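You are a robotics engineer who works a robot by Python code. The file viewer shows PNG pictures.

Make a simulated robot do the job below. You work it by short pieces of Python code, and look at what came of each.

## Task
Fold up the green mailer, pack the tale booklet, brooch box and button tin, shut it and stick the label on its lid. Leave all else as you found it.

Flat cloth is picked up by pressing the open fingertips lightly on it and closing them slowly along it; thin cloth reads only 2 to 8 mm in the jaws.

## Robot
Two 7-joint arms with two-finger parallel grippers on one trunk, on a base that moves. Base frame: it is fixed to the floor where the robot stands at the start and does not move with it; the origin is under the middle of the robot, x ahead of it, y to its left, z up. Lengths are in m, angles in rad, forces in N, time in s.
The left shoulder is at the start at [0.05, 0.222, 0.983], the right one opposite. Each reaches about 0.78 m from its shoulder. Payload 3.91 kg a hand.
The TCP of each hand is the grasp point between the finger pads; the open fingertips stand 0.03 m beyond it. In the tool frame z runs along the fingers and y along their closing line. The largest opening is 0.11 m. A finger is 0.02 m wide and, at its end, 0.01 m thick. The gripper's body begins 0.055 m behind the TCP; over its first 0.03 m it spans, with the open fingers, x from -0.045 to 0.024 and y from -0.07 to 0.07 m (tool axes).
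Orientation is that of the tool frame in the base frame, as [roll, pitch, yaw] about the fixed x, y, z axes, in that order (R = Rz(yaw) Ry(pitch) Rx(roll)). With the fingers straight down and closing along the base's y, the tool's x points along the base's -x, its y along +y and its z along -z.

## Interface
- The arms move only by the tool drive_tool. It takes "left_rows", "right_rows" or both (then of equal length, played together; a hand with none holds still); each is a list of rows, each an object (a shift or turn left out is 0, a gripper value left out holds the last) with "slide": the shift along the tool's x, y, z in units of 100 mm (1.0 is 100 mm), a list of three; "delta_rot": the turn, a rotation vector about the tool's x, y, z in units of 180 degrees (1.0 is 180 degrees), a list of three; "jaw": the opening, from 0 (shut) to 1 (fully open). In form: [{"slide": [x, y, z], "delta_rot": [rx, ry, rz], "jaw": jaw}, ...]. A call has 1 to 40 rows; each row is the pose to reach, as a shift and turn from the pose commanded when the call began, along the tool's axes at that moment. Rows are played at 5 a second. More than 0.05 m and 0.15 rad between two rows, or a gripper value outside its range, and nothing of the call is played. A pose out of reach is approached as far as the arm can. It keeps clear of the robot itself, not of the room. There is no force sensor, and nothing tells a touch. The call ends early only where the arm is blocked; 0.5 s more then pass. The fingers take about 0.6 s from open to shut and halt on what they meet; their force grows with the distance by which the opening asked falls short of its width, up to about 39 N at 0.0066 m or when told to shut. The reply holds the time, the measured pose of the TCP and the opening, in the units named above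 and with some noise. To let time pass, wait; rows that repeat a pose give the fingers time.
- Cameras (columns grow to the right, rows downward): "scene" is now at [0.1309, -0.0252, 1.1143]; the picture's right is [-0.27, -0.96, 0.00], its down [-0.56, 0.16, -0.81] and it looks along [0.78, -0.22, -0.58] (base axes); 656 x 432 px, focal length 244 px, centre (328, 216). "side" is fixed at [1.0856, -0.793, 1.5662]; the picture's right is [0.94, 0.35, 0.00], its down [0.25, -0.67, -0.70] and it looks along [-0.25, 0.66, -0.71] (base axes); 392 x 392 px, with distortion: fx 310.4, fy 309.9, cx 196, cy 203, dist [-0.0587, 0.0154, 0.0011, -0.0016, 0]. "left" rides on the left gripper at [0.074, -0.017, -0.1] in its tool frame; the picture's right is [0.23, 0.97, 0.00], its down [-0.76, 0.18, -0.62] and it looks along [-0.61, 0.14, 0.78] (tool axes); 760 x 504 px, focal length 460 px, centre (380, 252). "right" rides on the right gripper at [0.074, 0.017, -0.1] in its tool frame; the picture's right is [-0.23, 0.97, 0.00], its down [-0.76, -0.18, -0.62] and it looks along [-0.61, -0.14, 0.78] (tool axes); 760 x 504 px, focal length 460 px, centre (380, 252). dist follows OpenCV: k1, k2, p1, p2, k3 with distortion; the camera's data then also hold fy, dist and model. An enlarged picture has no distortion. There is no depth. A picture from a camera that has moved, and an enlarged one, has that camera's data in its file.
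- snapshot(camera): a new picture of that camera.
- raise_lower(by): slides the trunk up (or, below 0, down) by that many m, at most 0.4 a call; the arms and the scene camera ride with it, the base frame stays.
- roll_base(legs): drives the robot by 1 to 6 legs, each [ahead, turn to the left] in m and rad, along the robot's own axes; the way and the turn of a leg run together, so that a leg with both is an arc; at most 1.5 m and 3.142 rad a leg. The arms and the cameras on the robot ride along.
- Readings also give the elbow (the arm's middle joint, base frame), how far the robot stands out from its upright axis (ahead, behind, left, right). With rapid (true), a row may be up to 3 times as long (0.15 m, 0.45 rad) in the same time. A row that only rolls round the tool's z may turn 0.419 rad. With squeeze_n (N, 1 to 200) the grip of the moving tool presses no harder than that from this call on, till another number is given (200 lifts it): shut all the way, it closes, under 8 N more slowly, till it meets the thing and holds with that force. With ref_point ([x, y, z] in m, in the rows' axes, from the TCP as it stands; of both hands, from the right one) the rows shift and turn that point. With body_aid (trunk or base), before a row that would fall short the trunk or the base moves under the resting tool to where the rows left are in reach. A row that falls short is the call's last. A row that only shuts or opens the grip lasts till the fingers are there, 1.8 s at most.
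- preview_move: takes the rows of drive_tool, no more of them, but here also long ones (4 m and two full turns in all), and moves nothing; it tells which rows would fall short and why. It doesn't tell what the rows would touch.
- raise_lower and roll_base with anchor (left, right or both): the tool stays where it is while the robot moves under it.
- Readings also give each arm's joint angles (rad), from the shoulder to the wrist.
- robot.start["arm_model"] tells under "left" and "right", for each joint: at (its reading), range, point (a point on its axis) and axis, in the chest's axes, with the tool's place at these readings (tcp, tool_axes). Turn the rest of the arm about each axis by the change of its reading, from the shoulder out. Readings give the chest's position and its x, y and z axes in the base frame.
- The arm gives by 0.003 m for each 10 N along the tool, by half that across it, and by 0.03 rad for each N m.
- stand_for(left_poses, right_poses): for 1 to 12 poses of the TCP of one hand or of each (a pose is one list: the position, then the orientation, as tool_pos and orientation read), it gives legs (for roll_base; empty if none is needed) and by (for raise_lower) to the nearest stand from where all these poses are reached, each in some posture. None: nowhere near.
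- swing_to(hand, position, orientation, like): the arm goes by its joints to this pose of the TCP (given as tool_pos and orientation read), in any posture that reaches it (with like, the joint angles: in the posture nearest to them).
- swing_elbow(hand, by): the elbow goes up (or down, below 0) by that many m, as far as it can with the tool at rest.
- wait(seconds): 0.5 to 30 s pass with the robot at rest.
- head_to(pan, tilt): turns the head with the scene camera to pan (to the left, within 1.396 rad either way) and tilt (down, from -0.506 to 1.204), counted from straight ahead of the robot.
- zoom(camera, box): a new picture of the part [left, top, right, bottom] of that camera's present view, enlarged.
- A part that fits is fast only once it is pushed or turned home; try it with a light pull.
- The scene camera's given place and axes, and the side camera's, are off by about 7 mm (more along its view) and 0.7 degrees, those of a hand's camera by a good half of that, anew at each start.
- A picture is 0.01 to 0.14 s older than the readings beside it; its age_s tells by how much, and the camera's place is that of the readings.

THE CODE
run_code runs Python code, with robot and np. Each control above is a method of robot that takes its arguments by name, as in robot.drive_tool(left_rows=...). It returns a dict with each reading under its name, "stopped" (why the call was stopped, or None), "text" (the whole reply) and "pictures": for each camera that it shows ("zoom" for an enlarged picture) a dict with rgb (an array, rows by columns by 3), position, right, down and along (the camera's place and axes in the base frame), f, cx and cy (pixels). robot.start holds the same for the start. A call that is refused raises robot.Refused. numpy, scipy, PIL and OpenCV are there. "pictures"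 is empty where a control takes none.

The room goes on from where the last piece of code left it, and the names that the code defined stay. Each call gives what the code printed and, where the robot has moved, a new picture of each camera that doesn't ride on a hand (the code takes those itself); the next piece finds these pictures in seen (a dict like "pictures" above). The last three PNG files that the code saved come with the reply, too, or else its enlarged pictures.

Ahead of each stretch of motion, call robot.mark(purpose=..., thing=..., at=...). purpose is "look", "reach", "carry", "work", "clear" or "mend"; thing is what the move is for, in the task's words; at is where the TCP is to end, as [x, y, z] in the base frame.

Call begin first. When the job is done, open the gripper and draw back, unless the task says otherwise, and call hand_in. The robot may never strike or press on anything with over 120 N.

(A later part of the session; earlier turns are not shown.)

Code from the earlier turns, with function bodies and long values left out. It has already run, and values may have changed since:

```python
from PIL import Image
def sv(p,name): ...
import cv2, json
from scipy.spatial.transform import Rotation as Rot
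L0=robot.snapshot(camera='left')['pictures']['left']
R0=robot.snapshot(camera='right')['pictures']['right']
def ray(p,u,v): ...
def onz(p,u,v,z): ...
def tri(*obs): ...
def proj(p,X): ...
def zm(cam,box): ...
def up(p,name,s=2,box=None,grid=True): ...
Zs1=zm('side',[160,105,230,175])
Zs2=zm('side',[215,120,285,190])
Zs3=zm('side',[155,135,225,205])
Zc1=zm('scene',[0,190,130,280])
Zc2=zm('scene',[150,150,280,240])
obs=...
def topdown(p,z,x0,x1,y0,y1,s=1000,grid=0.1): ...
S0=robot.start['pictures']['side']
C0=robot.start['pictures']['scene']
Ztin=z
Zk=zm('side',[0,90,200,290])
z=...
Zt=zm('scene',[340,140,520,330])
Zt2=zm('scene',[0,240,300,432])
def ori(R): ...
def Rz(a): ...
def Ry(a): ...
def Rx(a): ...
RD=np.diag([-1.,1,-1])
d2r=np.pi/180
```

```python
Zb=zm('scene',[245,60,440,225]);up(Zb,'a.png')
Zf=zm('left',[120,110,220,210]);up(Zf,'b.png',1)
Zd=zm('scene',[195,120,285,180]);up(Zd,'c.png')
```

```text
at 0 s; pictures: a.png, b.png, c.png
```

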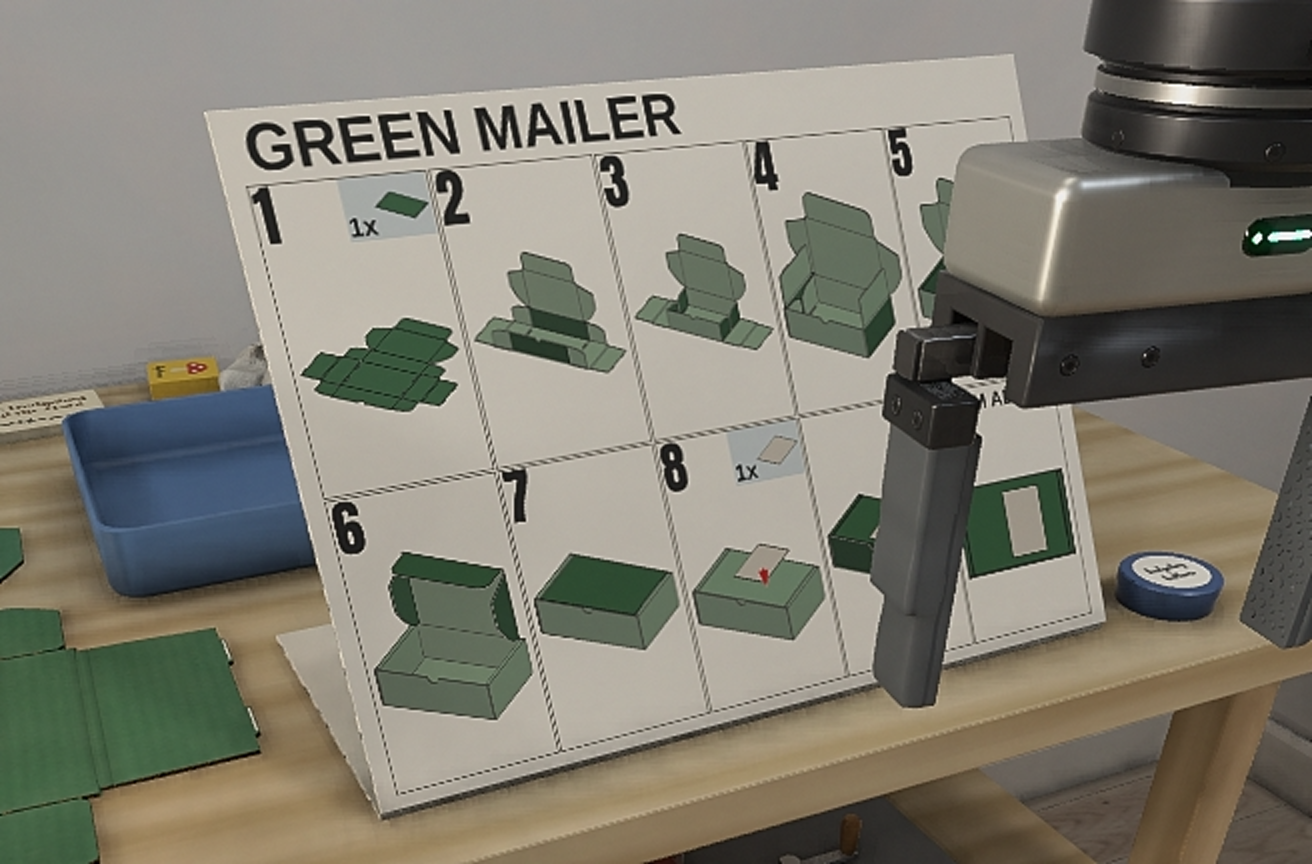

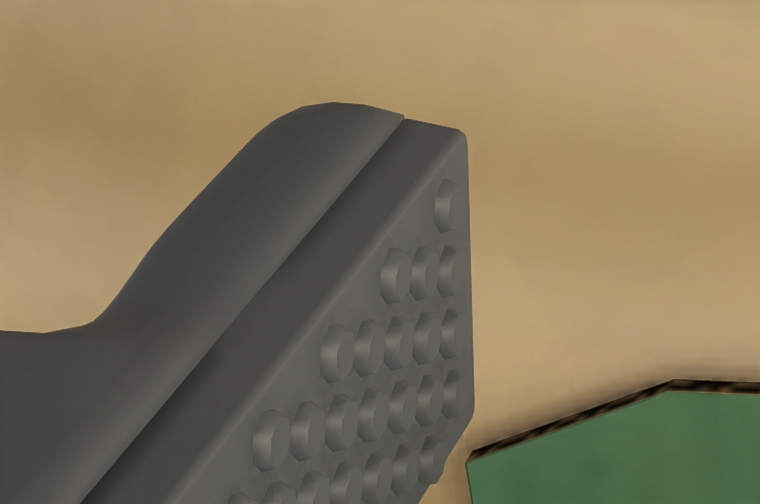

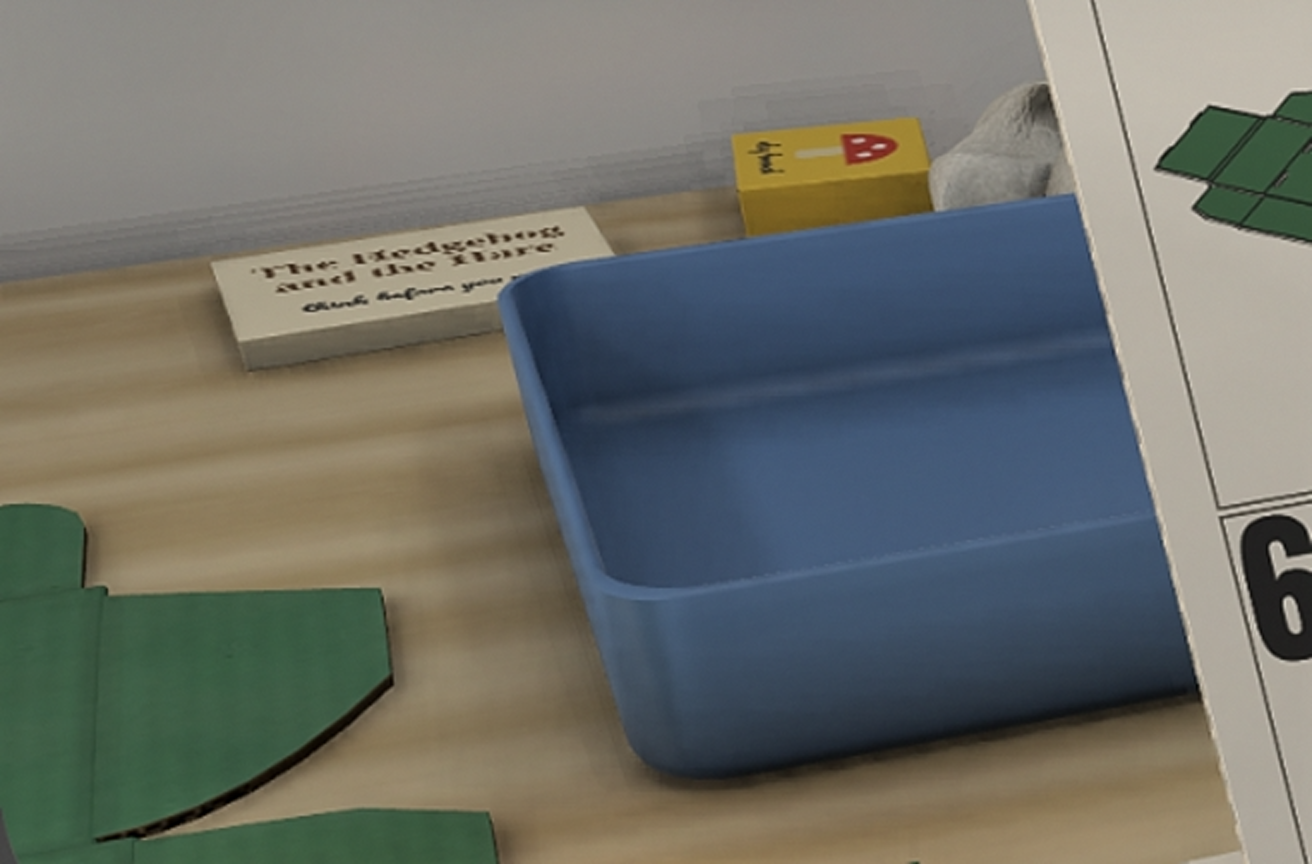

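```python
def pose(st,h):
    return np.array(st[h+'_tool_pos']),Rot.from_euler('xyz',st[h+'_orientation']).as_matrix()
st0=robot.start
for h,P in (('left',L0),('right',R0)):
    p,R=pose(st0,h);w=st0[h+'_grip_width']
    pts=np.array([[sx*0.01,sy*w/2,0.03] for sy in (-1,1) for sx in (1,-1)])@R.T+p
    print(h,proj(P,pts)*2)
    print(' scene',proj(C0,pts))
    print(' Zc1',proj(Zc1,pts)*2,'Zc2',proj(Zc2,pts)*2,'Zt',proj(Zt,pts)*2,'Zk',proj(Zk,pts)*2,sep='\n')
up(R0,'a.png')
Zk2=zm('side',[120,100,160,140]);up(Zk2,'b.png')
```

```text
left [[ 393.5259  238.862 ]
 [ 395.7912  356.2469]
 [1086.6651  383.4751]
 [1036.8024  478.848 ]]
 scene [[187.1234 213.5001]
 [189.3294 206.7347]
 [106.061  225.0749]
 [111.7814 217.3933]]
 Zc1
[[1796.4081  225.6017]
 [1817.5852  160.6548]
 [1018.2215  336.7177]
 [1073.1367  262.9755]]
Zc2
[[ 388.4081  609.6017]
 [ 409.5852  544.6548]
 [-389.7785  720.7177]
 [-334.8633  646.9755]]
Zt
[[-448.358   334.2333]
 [-438.3275  303.4713]
 [-816.9448  386.8631]
 [-790.9343  351.9353]]
Zk
[[533.1641 175.6161]
 [550.5709 179.397 ]
 [581.3662 123.0944]
 [597.9764 126.4638]]
right [[ 409.5533  390.2694]
 [ 461.7689  484.8397]
 [1101.4694  241.6703]
 [1101.9445  358.6922]]
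 scene [[462.8746 187.5053]
 [453.8326 181.4248]
 [395.9513 198.0057]
 [389.2519 191.0502]]
 Zc1
[[4443.5736  -23.9444]
 [4356.7724  -82.3164]
 [3801.1213   76.8579]
 [3736.8083   10.0859]]
Zc2
[[3035.5736  360.0556]
 [2948.7724  301.6836]
 [2393.1213  460.8579]
 [2328.8083  394.0859]]
Zt
[[805.4673 216.0362]
 [764.354  188.3884]
 [501.1708 263.781 ]
 [470.7091 232.1546]]
Zk
[[158.4195 367.9789]
 [178.915  373.887 ]
 [246.7774 287.5697]
 [266.2299 292.6656]]
at 0 s; pictures: a.png, b.png
```

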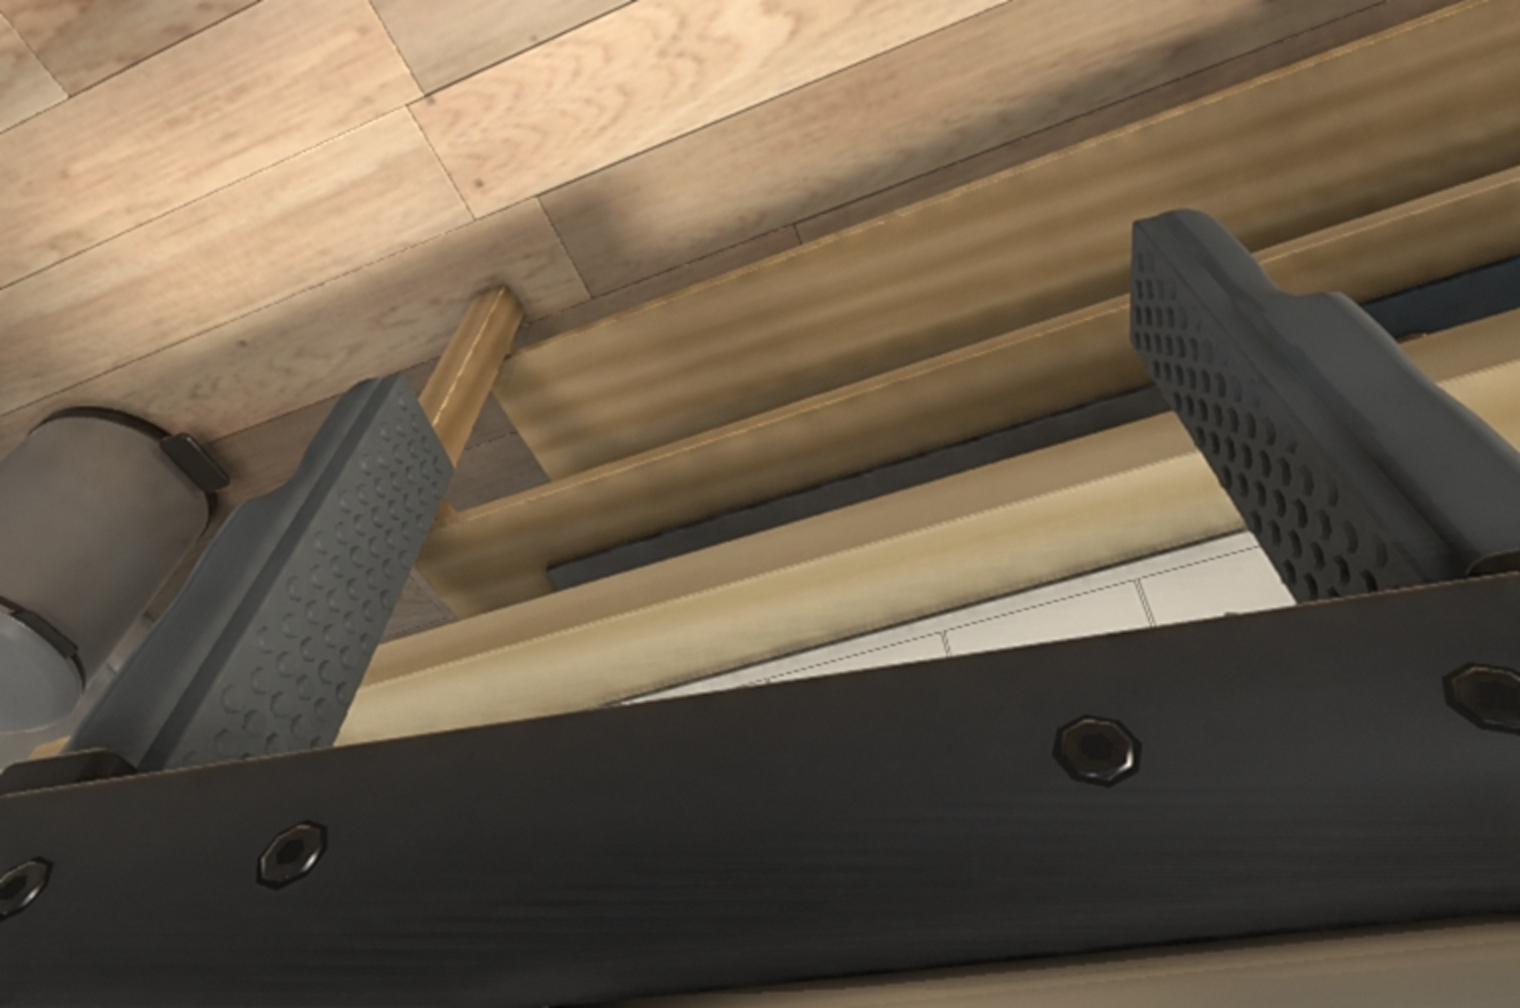

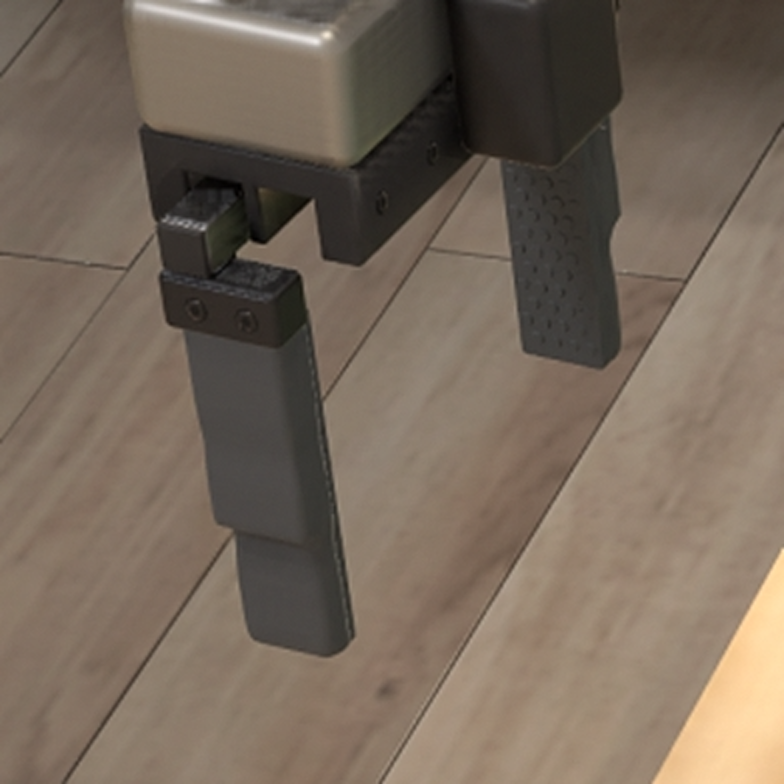

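```python
from scipy.optimize import least_squares
CAL={k:np.zeros(6) for k in ('scene','side','left','right')}
def cor(p,cam,c=None):
    c=CAL[cam] if c is None else c
    B=np.stack([p['right'],p['down'],p['along']],1).astype(float)
    U,_,Vt=np.linalg.svd(B);B=U@Vt
    B2=B@Rot.from_rotvec(c[:3]).as_matrix()
    q=dict(p);q['position']=np.array(p['position'])+B@c[3:]
    q['right'],q['down'],q['along']=B2[:,0],B2[:,1],B2[:,2];q['cam']=cam
    return q
for p in (Zs1,Zs2,Zs3,Zk,Zk2,S0,Ztin): p['cam']='side'
for p in (Zc1,Zc2,Zt,Zt2,Zb,Zd,C0): p['cam']='scene'
L0['cam']='left';Zf['cam']='left';R0['cam']='right'
# symmetric blank model: every named point has (u,|v|)
sym={'FR_base':('Fb',-1),'FL_base':('Fb',1),'BR_base':('Bb',-1),'BL_base':('Bb',1),'FR_top':('Ft',-1),'FL_top':('Ft',1),
'FRear_tipmid':('Fe1',-1),'FLear_tipmid':('Fe1',1),'FRear_ch':('Fe2',-1),'FLear_ch':('Fe2',1),'SR_F_top':('SF',-1),'SL_F_top':('SF',1),
'SR_B_top':('SB',-1),'SL_B_top':('SB',1),'IR_F_end':('IF',-1),'IL_F_end':('IF',1),'IR_B_end':('IB',-1),'IL_B_end':('IB',1),'BR_top':('Bt',-1),
'lidR_h':('Lh',-1),'lidL_h':('Lh',1),'lidR_f':('Lf',-1),'lidL_f':('Lf',1),'dustR_a':('Da',-1),'dustL_a':('Da',1),'dustR_b':('Db',-1),'dustL_b':('Db',1),
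'dustL_root':('Dr',1),'tuck_endL':('Te',1),'tuck_endR':('Te',-1),'tuck_sideL':('Ts',1),'tuck_sideR':('Ts',-1),'slotRF_a':('s1',-1),'slotRF_b':('s2',-1),'slotRB_a':('s3',-1),'slotRB_b':('s4',-1),
'BRear_a':('Be1',-1),'BRear_b':('Be0',-1),'BRear_c':('Be2',-1)}
keys=sorted({v[0] for v in sym.values()})
known=[]  # (pic,u,v,X,sigma)
def pads(st,h):
    p,R=pose(st,h);w=st[h+'_grip_width']
    return np.array([[sx*0.0097,sy*(w/2+0.0005),0.0297] for sy in (-1,1) for sx in (1,-1)])@R.T+p
pl,pr=pads(st0,'left'),pads(st0,'right')
for X,uv in zip(pl,[(374,274),(377,388),(1088,424),(1038,513)]): known.append((L0,uv[0]/2,uv[1]/2,X))
for X,uv in zip(pr,[(403,376),(455,467),(1134,221),(1131,337)]): known.append((R0,uv[0]/2,uv[1]/2,X))
known+= [(Zc1,1110/2,322/2,pl[2]),(Zc1,1157/2,253/2,pl[3]),(Zc2,457/2,590/2,pl[0]),(Zt,806/2,198/2,pr[0]),(Zt,766/2,173/2,pr[1]),(Zk2,524/2,352/2,pl[2]),(Zk2,603/2,368/2,pl[3])]
cams=list(CAL)
def unpack(x):
    C={k:x[6*i:6*i+6] for i,k in enumerate(cams)};b=x[24:28];M={k:x[28+2*i:30+2*i] for i,k in enumerate(keys)}
    return C,b,M
def res(x):
    C,b,M=unpack(x);r=[]
    for k in cams:
        s=1 if k in('scene','side') else 0.55
        r+=list(C[k]/(s*np.array([.009,.009,.009,.005,.005,.009])))
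    for n,l in obs.items():
        k,sg=sym[n];X=Rz(b[3])@np.array([M[k][0],sg*M[k][1],0])+b[:3]
        for p,u,v in l:
            q=cor(p,p['cam'],C[p['cam']]);d=np.linalg.norm(X-q['position'])
            r+=list((proj(q,X)[0]-[u/2,v/2])*d/q['f']/0.0007)
    for p,u,v,X in known:
        q=cor(p,p['cam'],C[p['cam']]);d=np.linalg.norm(X-q['position'])
        r+=list((proj(q,X)[0]-[u,v])*d/q['f']/(0.0005 if p['cam'] in('left','right') else 0.0012))
    r.append((M['Fb'][0]+M['Bb'][0])/1e-4)
    return np.array(r)
x0=np.zeros(28+2*len(keys));x0[24:28]=[0.699,0.255,0.79,0.108]
for n,l in obs.items():
    k,sg=sym[n];X=Rz(-0.108)@(onz(l[0][0],l[0][1]/2,l[0][2]/2,0.79)-x0[24:27]);i=keys.index(k);x0[28+2*i:30+2*i]=[X[0],abs(X[1])]
sol=least_squares(res,x0,loss='soft_l1',x_scale=0.01)
C,b,M=unpack(sol.x);print(sol.cost,len(sol.fun));print(C);print(b,np.degrees(b[3]))
for k in keys: print(k,M[k])
print(np.sqrt(np.diag(np.linalg.inv(sol.jac.T@sol.jac)))[24:28])
for k in cams: CAL[k]=C[k].copy()
cc=lambda p:cor(p,p['cam'])
print('leg foot',onz(cc(Zt),598/2,735/2,0))
print('up shelf',tri((cc(Zt),650/2,435/2),(cc(R0),450/2,520/2)),'low',tri((cc(Zt),590/2,645/2),(cc(R0),510/2,352/2)))
print('table corner',onz(cc(Zt),980/2,143/2,b[2]-.003),onz(cc(Zt),0,410/2,b[2]-.003),onz(cc(Zt2),0,323/2,b[2]-.003))
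print('board TL',tri((cc(Zb),206/2,111/2),(cc(Zs1),180/2,254/2)),'TR',tri((cc(Zb),1013/2,55/2),(cc(Zk),515/2,550/2)),'BR',tri((cc(Zb),1104/2,622/2),(cc(Zk),371/2,741/2)),'BL',onz(cc(Zb),381/2,818/2,b[2]-.003),'plate',onz(cc(Zb),276/2,634/2,b[2]))
```

```text
26.257966824667726 197
{'scene': array([-0.0051, -0.0049,  0.0082, -0.0031,  0.0028, -0.0098]), 'side': array([-0.0044,  0.0031, -0.0088,  0.0018, -0.0023,  0.0037]), 'left': array([ 0.0024, -0.0019, -0.0019,  0.0015, -0.0054,  0.0026]), 'right': array([-0.0017, -0.0001, -0.0026, -0.0015,  0.0019,  0.0058])}
[0.7003 0.2612 0.7821 0.1144] 6.555750514131411
Bb [0.0756 0.113 ]
Be0 [0.0796 0.1817]
Be1 [0.1272 0.182 ]
Be2 [0.1396 0.1584]
Bt [0.1434 0.1127]
Da [0.2603 0.1659]
Db [0.2089 0.1658]
Dr [0.2823 0.1048]
Fb [-0.0756  0.1128]
Fe1 [-0.1264  0.1815]
Fe2 [-0.139   0.1562]
Ft [-0.1439  0.1124]
IB [0.0681 0.2617]
IF [-0.0676  0.2615]
Lf [0.2896 0.1046]
Lh [0.1469 0.1046]
SB [0.0751 0.1862]
SF [-0.0749  0.1865]
Te [0.354  0.0775]
Ts [0.3389 0.0988]
s1 [-0.0543  0.1067]
s2 [-0.024   0.1062]
s3 [0.0237 0.1062]
s4 [0.0538 0.1056]
[0.001  0.0008 0.0007 0.0023]
leg foot [ 0.7391 -0.6645  0.    ]
up shelf (array([ 0.7347, -0.596 ,  0.4775]), [0.0059, 0.0059]) low (array([ 0.7502, -0.6193,  0.1647]), [0.0039, 0.0039])
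table corner [ 0.6461 -0.719   0.7791] [ 0.5462 -0.0381  0.7791] [0.4782 0.4208 0.7791]
board TL (array([ 0.7371, -0.0302,  1.0445]), [0.0002, 0.0002]) TR (array([ 0.8065, -0.4426,  1.0444]), [0.0009, 0.0009]) BR (array([ 0.6582, -0.4667,  0.7851]), [0.0002, 0.0002]) BL [ 0.5952 -0.0547  0.7791] plate [ 0.7813 -0.0235  0.7821]
at 0 s; pictures: none, as the robot has not moved
```

```python
AM=robot.start['arm_model']
def fk(h,q):
    m=AM[h];R=np.eye(3);t=np.zeros(3);P=[];A=[]
    for i in range(7):
        a=np.array(m['axis'][i]);a=a/np.linalg.norm(a);p=np.array(m['point'][i])
        P.append(R@p+t);A.append(R@a)
        Ri=Rot.from_rotvec(a*(q[i]-m['at'][i])).as_matrix()
        t=R@(p-Ri@p)+t;R=R@Ri
    return R@np.array(m['tcp'])+t,R@np.array(m['tool_axes']).T,np.array(P),np.array(A)
def chest(st): return np.array(st['chest position']),np.array(st['chest axes']).T
def ik(h,p,R,q0,ch,iters=80,center=0.0):
    cp,cR=ch;p=cR.T@(p-cp);R=cR.T@R;q=np.array(q0,float);lim=np.array(AM[h]['range']);lo,hi=lim[:,0]+.03,lim[:,1]-.03
    for _ in range(iters):
        x,Rc,P,A=fk(h,q);e=np.r_[p-x,0.25*Rot.from_matrix(R@Rc.T).as_rotvec()]
        if np.linalg.norm(e)<2e-4: break
        J=np.vstack([np.cross(A,x-P).T,0.25*A.T]);w=np.ones(7)
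        for k in range(3):
            Jw=J*w;dq=w*(Jw.T@np.linalg.solve(Jw@Jw.T+1e-4*np.eye(6),e))
            bad=((q<=lo+1e-6)&(dq<0))|((q>=hi-1e-6)&(dq>0))
            if not bad.any(): break
            w[bad]=0
        dq*=min(1,0.25/(np.abs(dq).max()+1e-9));q=np.clip(q+dq,lo,hi)
    return q,np.linalg.norm(e)
ST=dict(robot.start)
CMD={h:[*pose(ST,h),1.0] for h in ('left','right')}
for h in CMD: CMD[h][1]=RD.copy()
def upd(r):
    global ST
    if 'left_tool_pos' in r: ST=r
    return r
def sync(hs=('left','right')):
    for h in hs: CMD[h][0],CMD[h][1]=pose(ST,h)
def interp(start,wps,step=0.04,rstep=0.13):
    # wps: (p,R,jaw[,n]) ; returns rows as absolute poses
    out=[];p0,R0_,j0=start
    for w in wps:
        p,R,j=w[:3];p=p0 if p is None else np.array(p,float);R=R0_ if R is None else R;j=j0 if j is None else j
        rv=Rot.from_matrix(R0_.T@R).as_rotvec()
        n=max(1,int(np.ceil(np.linalg.norm(p-p0)/step-1e-6)),int(np.ceil(np.linalg.norm(rv)/rstep-1e-6)),w[3] if len(w)>3 else 1)
        for i in range(1,n+1):
            s=i/n;out.append((p0+(p-p0)*s,R0_@Rot.from_rotvec(rv*s).as_matrix(),j0+(j-j0)*s))
        p0,R0_,j0=p,R,j
    return out
def torows(h,seq):
    p0,R0_,_=CMD[h]
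    return [{'slide':(R0_.T@(p-p0)*10).tolist(),'delta_rot':(Rot.from_matrix(R0_.T@R).as_rotvec()/np.pi).tolist(),'jaw':float(np.clip(j,0,1))} for p,R,j in seq]
def stretch(seq,start,n):
    if len(seq)==n: return seq
    full=[tuple(start)]+seq;out=[]
    for i in range(1,n+1):
        s=i*len(seq)/n;k=min(int(s),len(seq)-1);f=s-k;a,b_=full[k],full[k+1]
        out.append((a[0]+(b_[0]-a[0])*f,a[1]@Rot.from_rotvec(Rot.from_matrix(a[1].T@b_[1]).as_rotvec()*f).as_matrix(),a[2]+(b_[2]-a[2])*f))
    return out
def err(h):
    p,R=pose(ST,h);return (p-CMD[h][0])*1000,np.degrees(Rot.from_matrix(R@CMD[h][1].T).as_rotvec())
def show(hs=('left','right')):
    for h in hs:
        e,a=err(h);print(h,'pos',np.array(ST[h+'_tool_pos']),'err mm',e.round(1),'deg',a.round(1),'w',ST[h+'_grip_width'],'q',np.round(ST[h+'_joint angles'],2),'elbow',np.round(ST[h+'_elbow'],3))
def seqs(left,right,step,rstep):
    S={h:interp(CMD[h],w,step,rstep) for h,w in (('left',left),('right',right)) if w}
    n=max(len(s) for s in S.values())
    return {h:stretch(s,CMD[h],n) for h,s in S.items()},n
def preview(left=None,right=None,step=0.04,rstep=0.13):
    S,n=seqs(left,right,step,rstep);idx=np.unique(np.linspace(0,n-1,min(n,40)).round().astype(int))
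    r=robot.preview_move(**{h+'_rows':torows(h,[s[i] for i in idx]) for h,s in S.items()});print(n,'rows:',r['text']);return r
def go(left=None,right=None,step=0.04,rstep=0.13,quiet=False,**kw):
    S,n=seqs(left,right,step,rstep)
    for i in range(0,n,40):
        r=upd(robot.drive_tool(**{h+'_rows':torows(h,s[i:i+40]) for h,s in S.items()},**kw))
        for h,s in S.items(): CMD[h]=list(s[i:i+40][-1])
        if r['stopped'] or 'short' in r['text']:
            print('STOPPED',r['stopped'],r['text']);show();raise RuntimeError('stopped')
    if not quiet: show(S.keys())
    return r
def snap(cam):
    return cor(robot.snapshot(camera=cam)['pictures'][cam],cam)
def zc(cam,box): return cor(zm(cam,box),cam)
r=robot.snapshot(camera='left');print(r.keys(),r['text'])
r=preview(left=[(CMD['left'][0]+[0,0,0.05],None,None)]);print(r.keys())
r=preview(left=[(CMD['left'][0]+[0.3,0,0.0],None,None)])
```

```text
dict_keys(['stopped', 'text', 'taken', 'pictures']) taken
2 rows: every row is in reach
dict_keys(['stopped', 'text', 'every row is in reach', 'pictures'])
8 rows: left hand would fall short: row 4, 5, 6, 7, 8 (row 4: the arm is stretched; short by 0.033 m and 0.0 rad; no clear posture reaches the last pose from here; it does with the base 0.3 m ahead and 0.0 to the left; with body_aid the robot looks for a place from which the rows are in reach)
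at 0 s; pictures: scene, side
```

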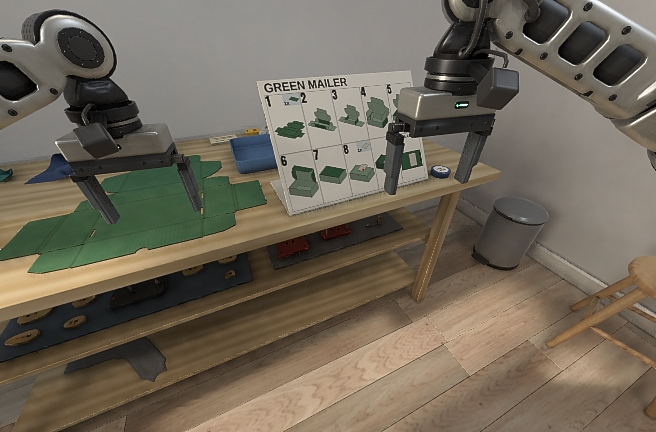

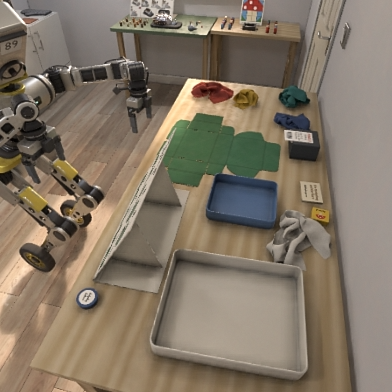

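```python
robot.mark(purpose='reach',thing='green mailer',at=[0.70,0.32,0.82])
upd(robot.raise_lower(by=0.12));sync();print(ST['text'])
z=zc('scene',[330,100,450,230]);up(z,'a.png')
L1=snap('left');R1=snap('right');C1=snap('scene');st1=ST
up(L1,'b.png');up(R1,'c.png')
```

```text
clock: 2.0
left_tool_pos: [0.5019, 0.1605, 1.042]
left_orientation: [3.141, -0.001, -3.138]
left_grip_width: 0.1098
left_joint angles: [1.67, 0.531, -1.281, 1.393, 1.599, -1.922, 0.881]
left_elbow: [0.3108, 0.3565, 1.1342]
right_tool_pos: [0.395, -0.2481, 1.0868]
right_orientation: [-3.141, -0.001, -3.14]
right_grip_width: 0.1102
right_joint angles: [1.792, 0.941, -1.25, 1.836, -1.292, 2.012, -2.162]
right_elbow: [0.2352, -0.4513, 1.1499]
trunk travel left (down, up): [-0.345, 0.137]
robot x, y, heading: [-0.0001, 0.0014, 0.004]
stands out: [0.55, 0.293, 0.427, 0.52]
chest position: [0.0002, -0.0001, 1.0999]
chest axes: [[1.0, 0.0, -0.0001], [0.0, 1.0, 0.0], [0.0001, 0.0, 1.0]]
head pan, tilt: [-0.271, 0.625]
at 2 s; pictures: scene, side, a.png, b.png, c.png
```

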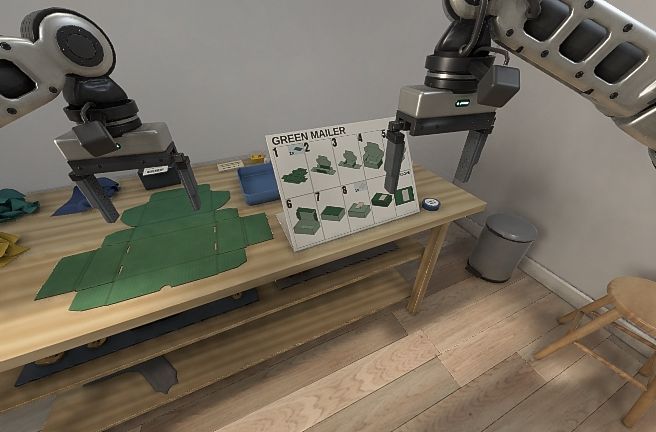

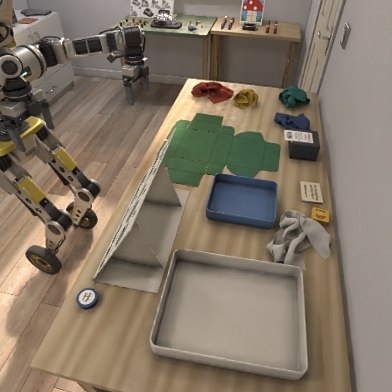

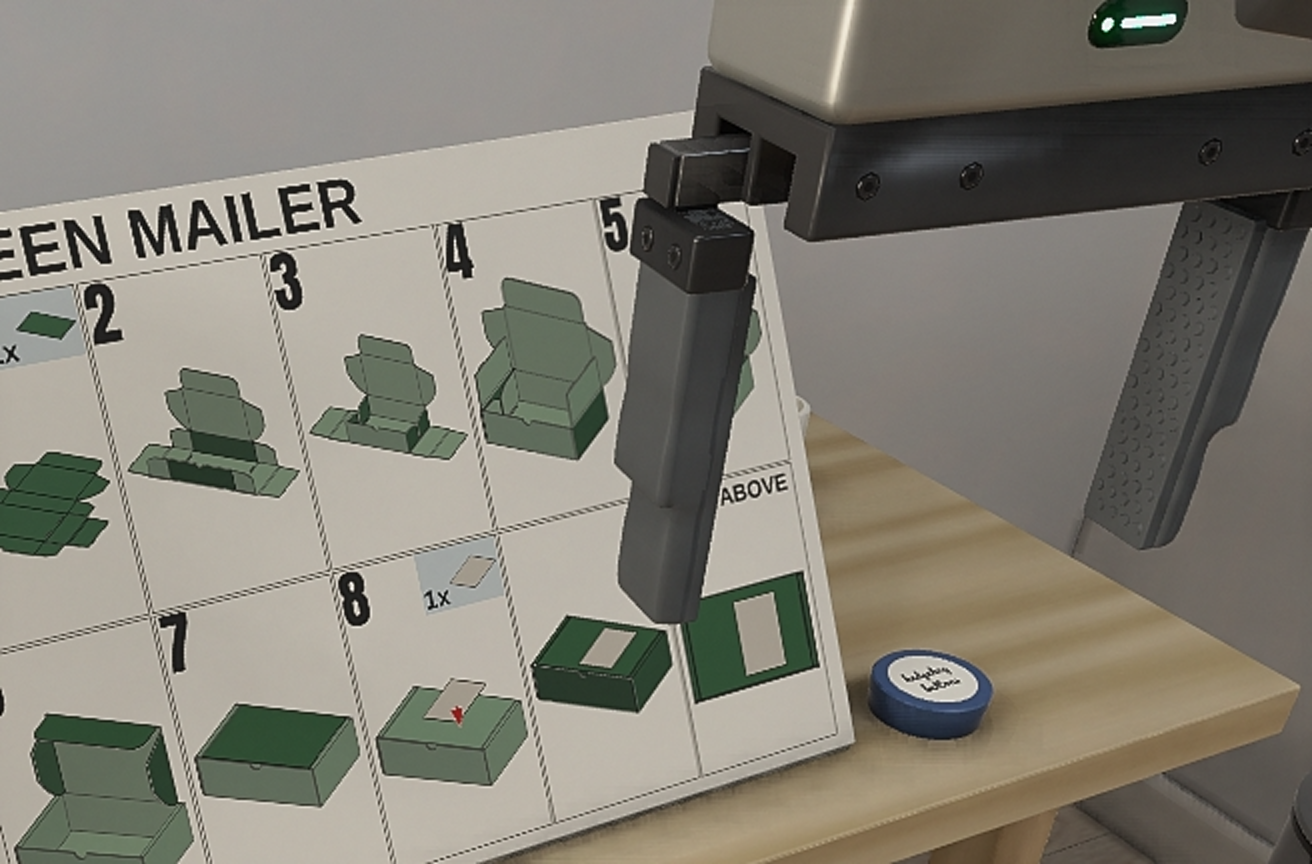

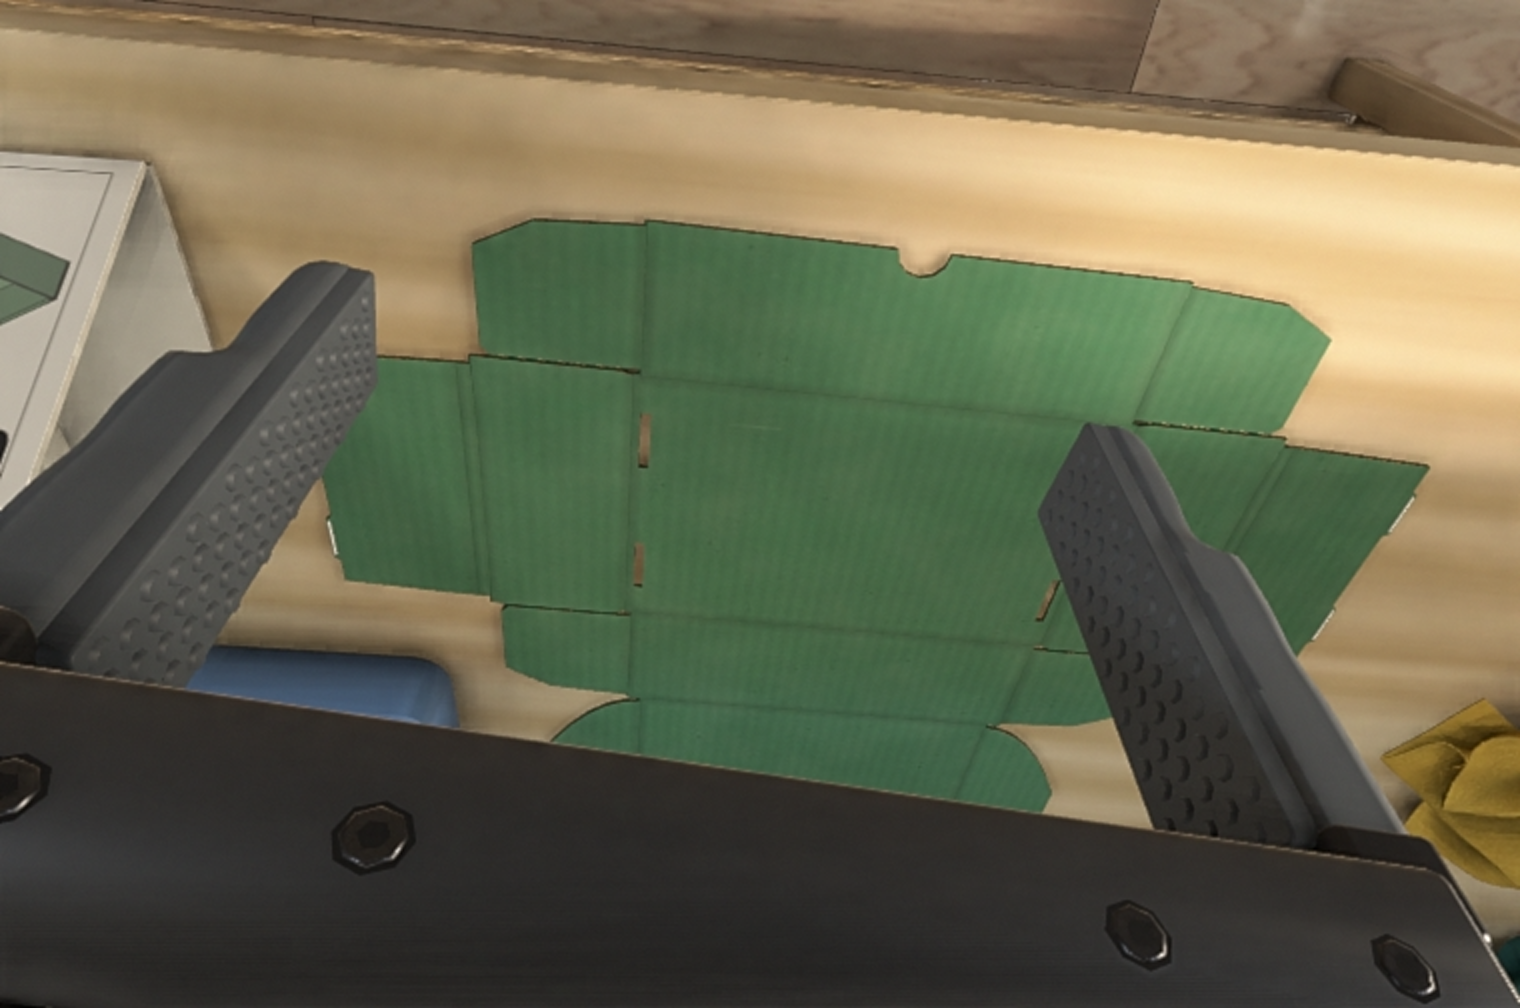

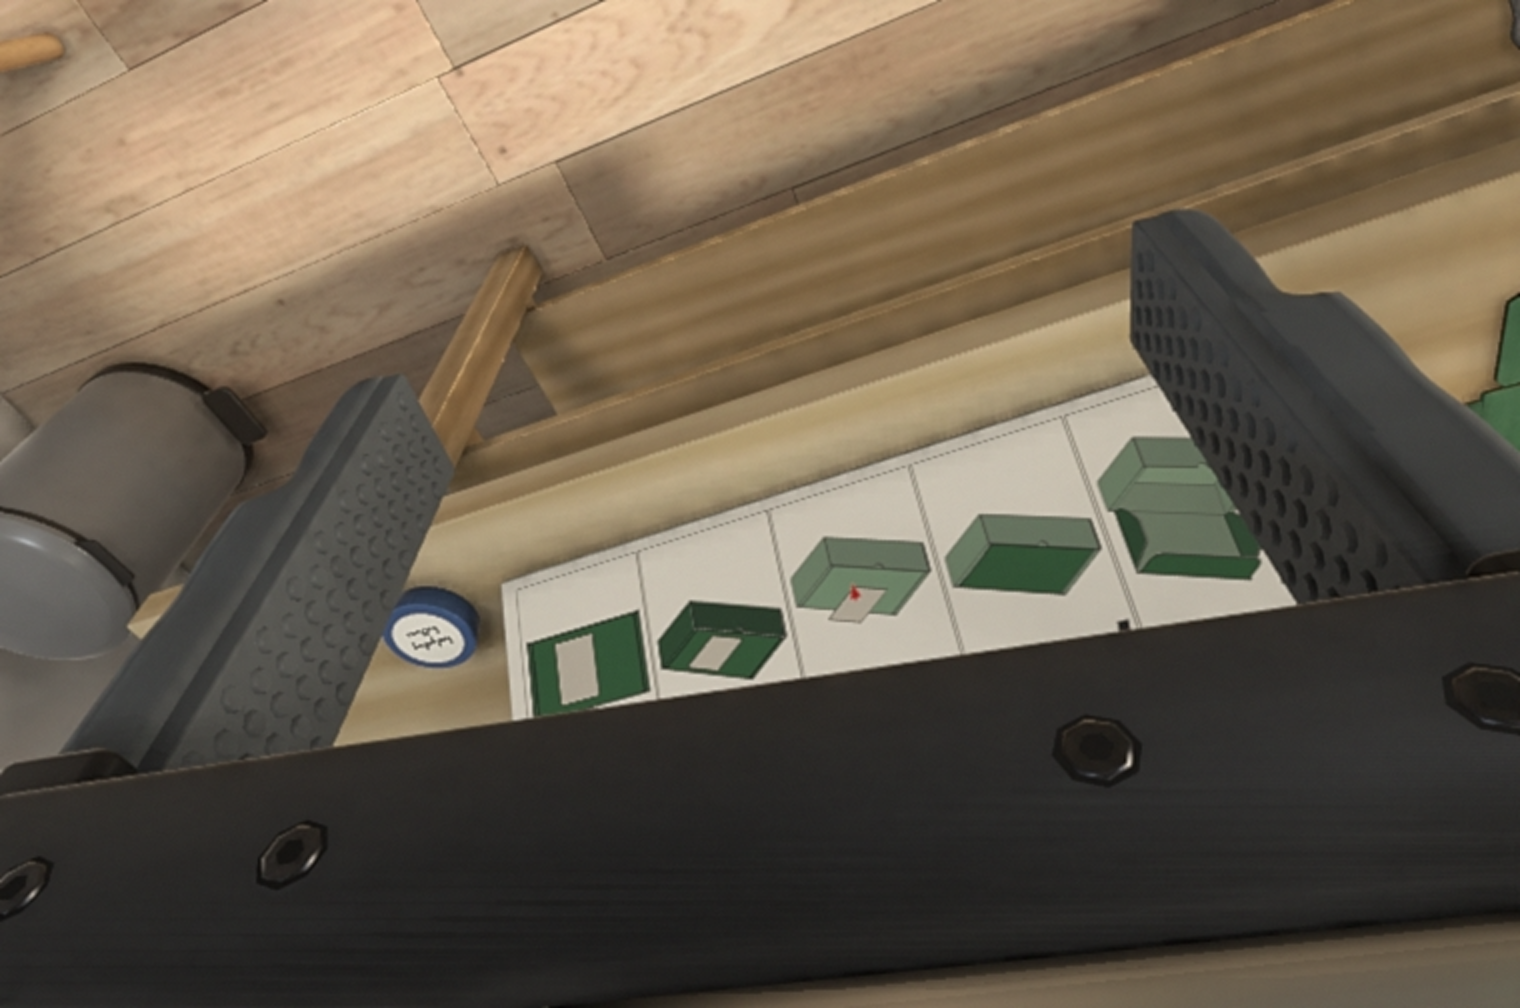

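```python
Zlab=zc('scene',[385,175,425,215]);up(Zlab,'a.png',1)
Ztin2=zc('right',[170,270,270,350]);Ztin3=zc('scene',[410,190,452,218]);Ztin4=zc('side',[60,260,130,330])
tx,ty,th=0.297,0.262,0.13
a=np.arctan2(ty,tx)
upd(robot.roll_base(legs=[[0,a],[float(np.hypot(tx,ty)),0],[0,th-a]]));print(ST['stopped'])
upd(robot.head_to(pan=0.0,tilt=0.95));sync();print(ST['text'])
```

```text
None
clock: 9.4
left_tool_pos: [0.7764, 0.4795, 1.0422]
left_orientation: [3.141, -0.001, -3.026]
left_grip_width: 0.1098
left_joint angles: [1.672, 0.532, -1.279, 1.393, 1.599, -1.923, 0.881]
left_elbow: [0.5699, 0.6509, 1.1308]
right_tool_pos: [0.7175, 0.0605, 1.0863]
right_orientation: [3.14, 0.0, -3.028]
right_grip_width: 0.1102
right_joint angles: [1.791, 0.939, -1.246, 1.834, -1.292, 2.012, -2.161]
right_elbow: [0.5826, -0.1579, 1.1465]
trunk travel left (down, up): [-0.343, 0.14]
robot x, y, heading: [0.2969, 0.2623, 0.116]
stands out: [0.55, 0.293, 0.427, 0.52]
chest position: [0.2973, 0.2621, 1.1005]
chest axes: [[0.9935, 0.1141, 0.0], [-0.1141, 0.9935, 0.0], [0.0, 0.0, 1.0]]
head pan, tilt: [0.002, 0.949]
at 9 s; pictures: scene, side, a.png
```

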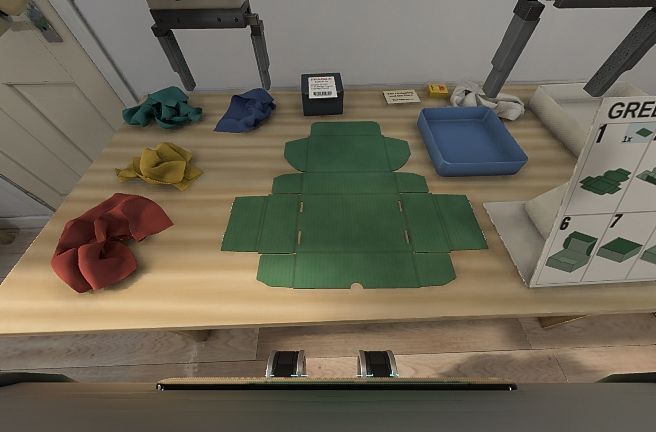

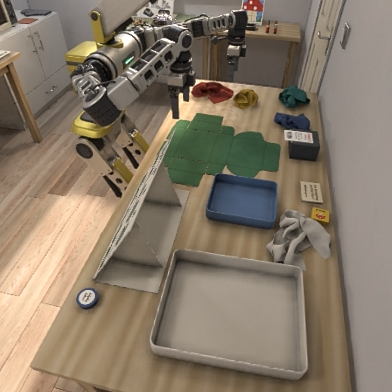

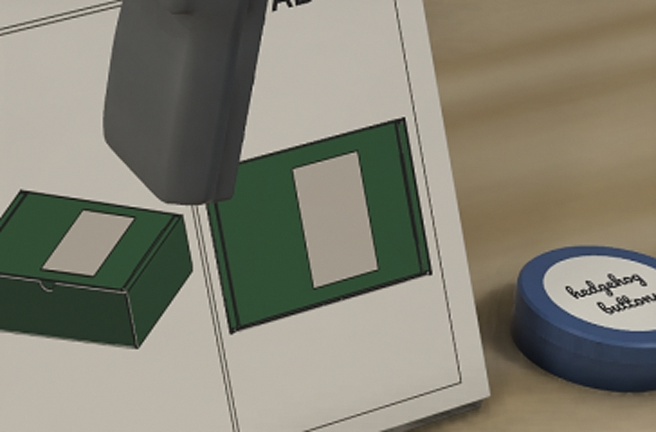

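```python
C2=snap('scene');st2=ST
Za=zm('scene',[215,160,365,295]);Zb2=zm('scene',[345,160,495,295]);Zc3=zm('scene',[275,110,425,205])
for p in (Za,Zb2,Zc3): p['cam']='scene'
up(Za,'a.png');up(Zb2,'b.png');up(Zc3,'c.png');print(Za['rgb'].shape,Zc3['rgb'].shape)
Zitems=zm('scene',[375,70,475,130]);Zdisp=zm('scene',[285,62,365,122]);L2=robot.snapshot(camera='left')['pictures']['left'];R2=robot.snapshot(camera='right')['pictures']['right']
Zitems['cam']=Zdisp['cam']='scene';L2['cam']='left';R2['cam']='right'
Zsi=zm('side',[280,170,345,235]);Zsd=zm('side',[270,110,340,180]);Zsi['cam']=Zsd['cam']='side'
```

```text
(432, 656, 3) (432, 656, 3)
at 9 s; pictures: a.png, b.png, c.png
```

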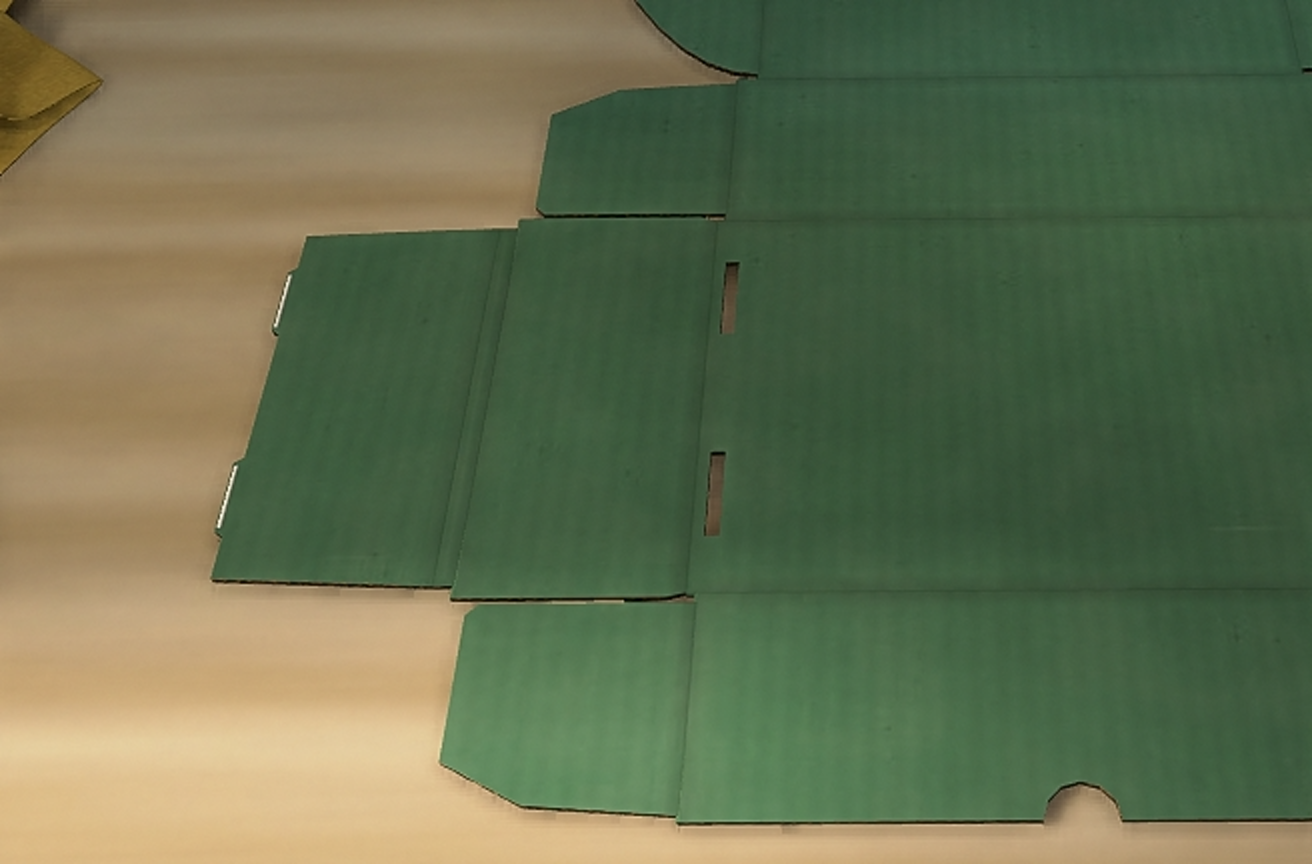

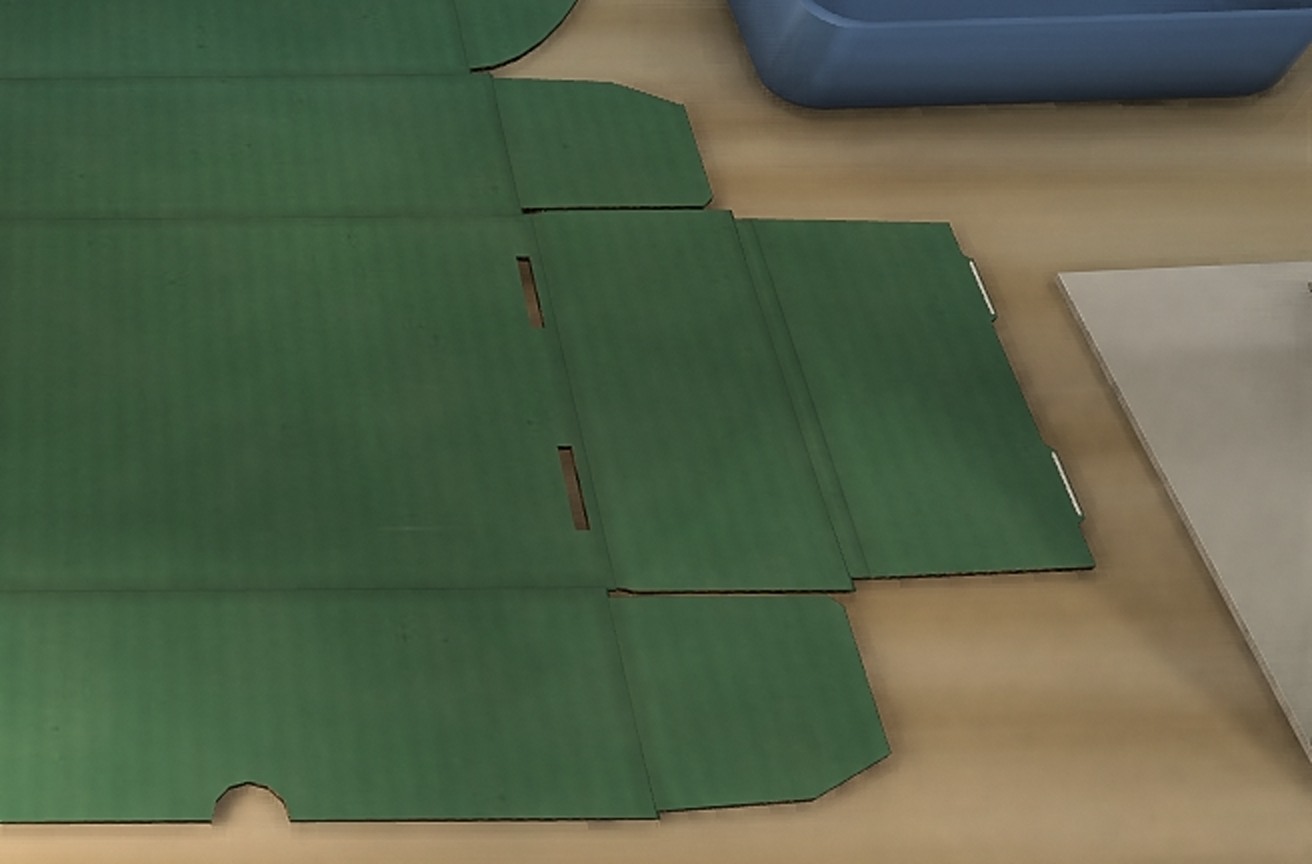

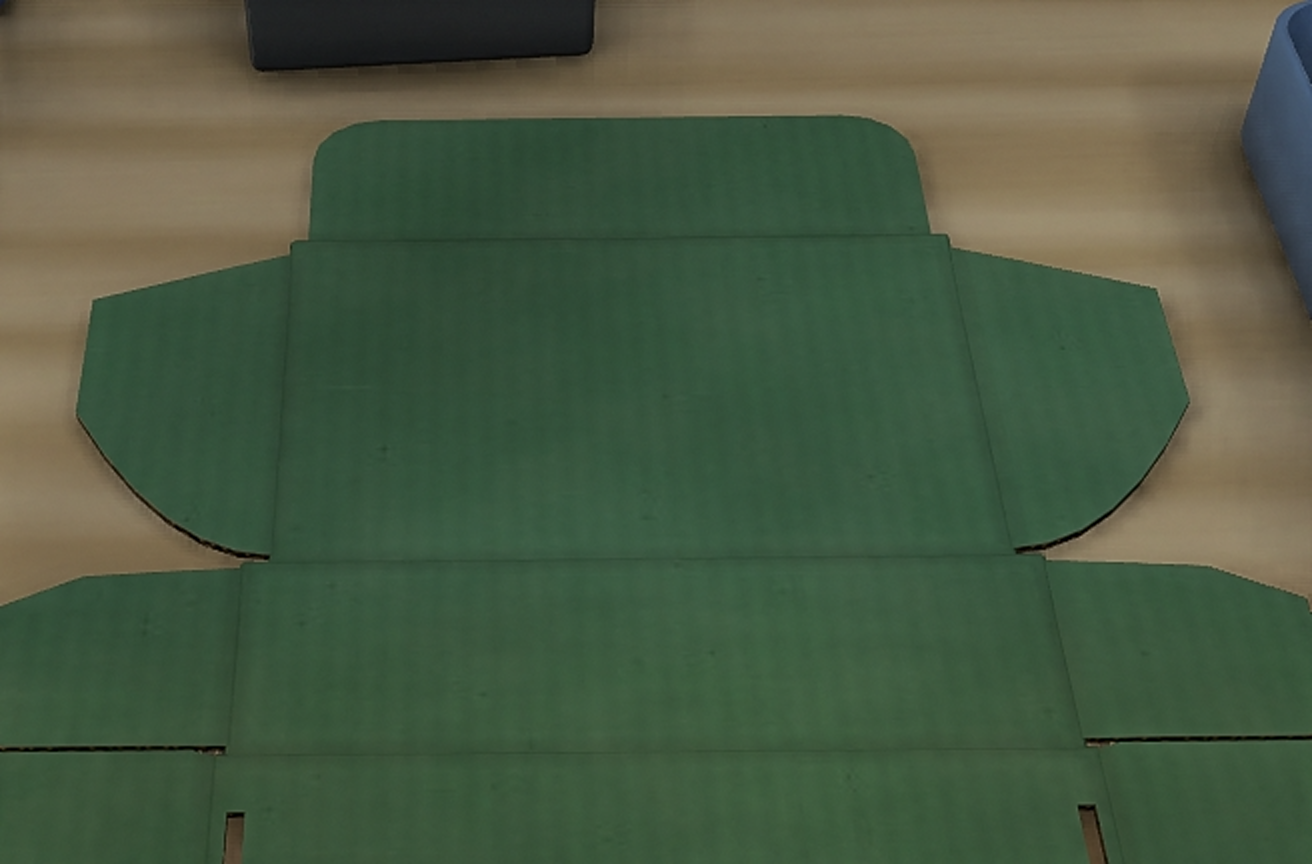

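```python
up(Zitems,'a.png');up(Zdisp,'b.png');Image.fromarray(np.vstack([L2['rgb'],R2['rgb']])).save('c.png')
```

```text
at 9 s; pictures: a.png, b.png, c.png
```

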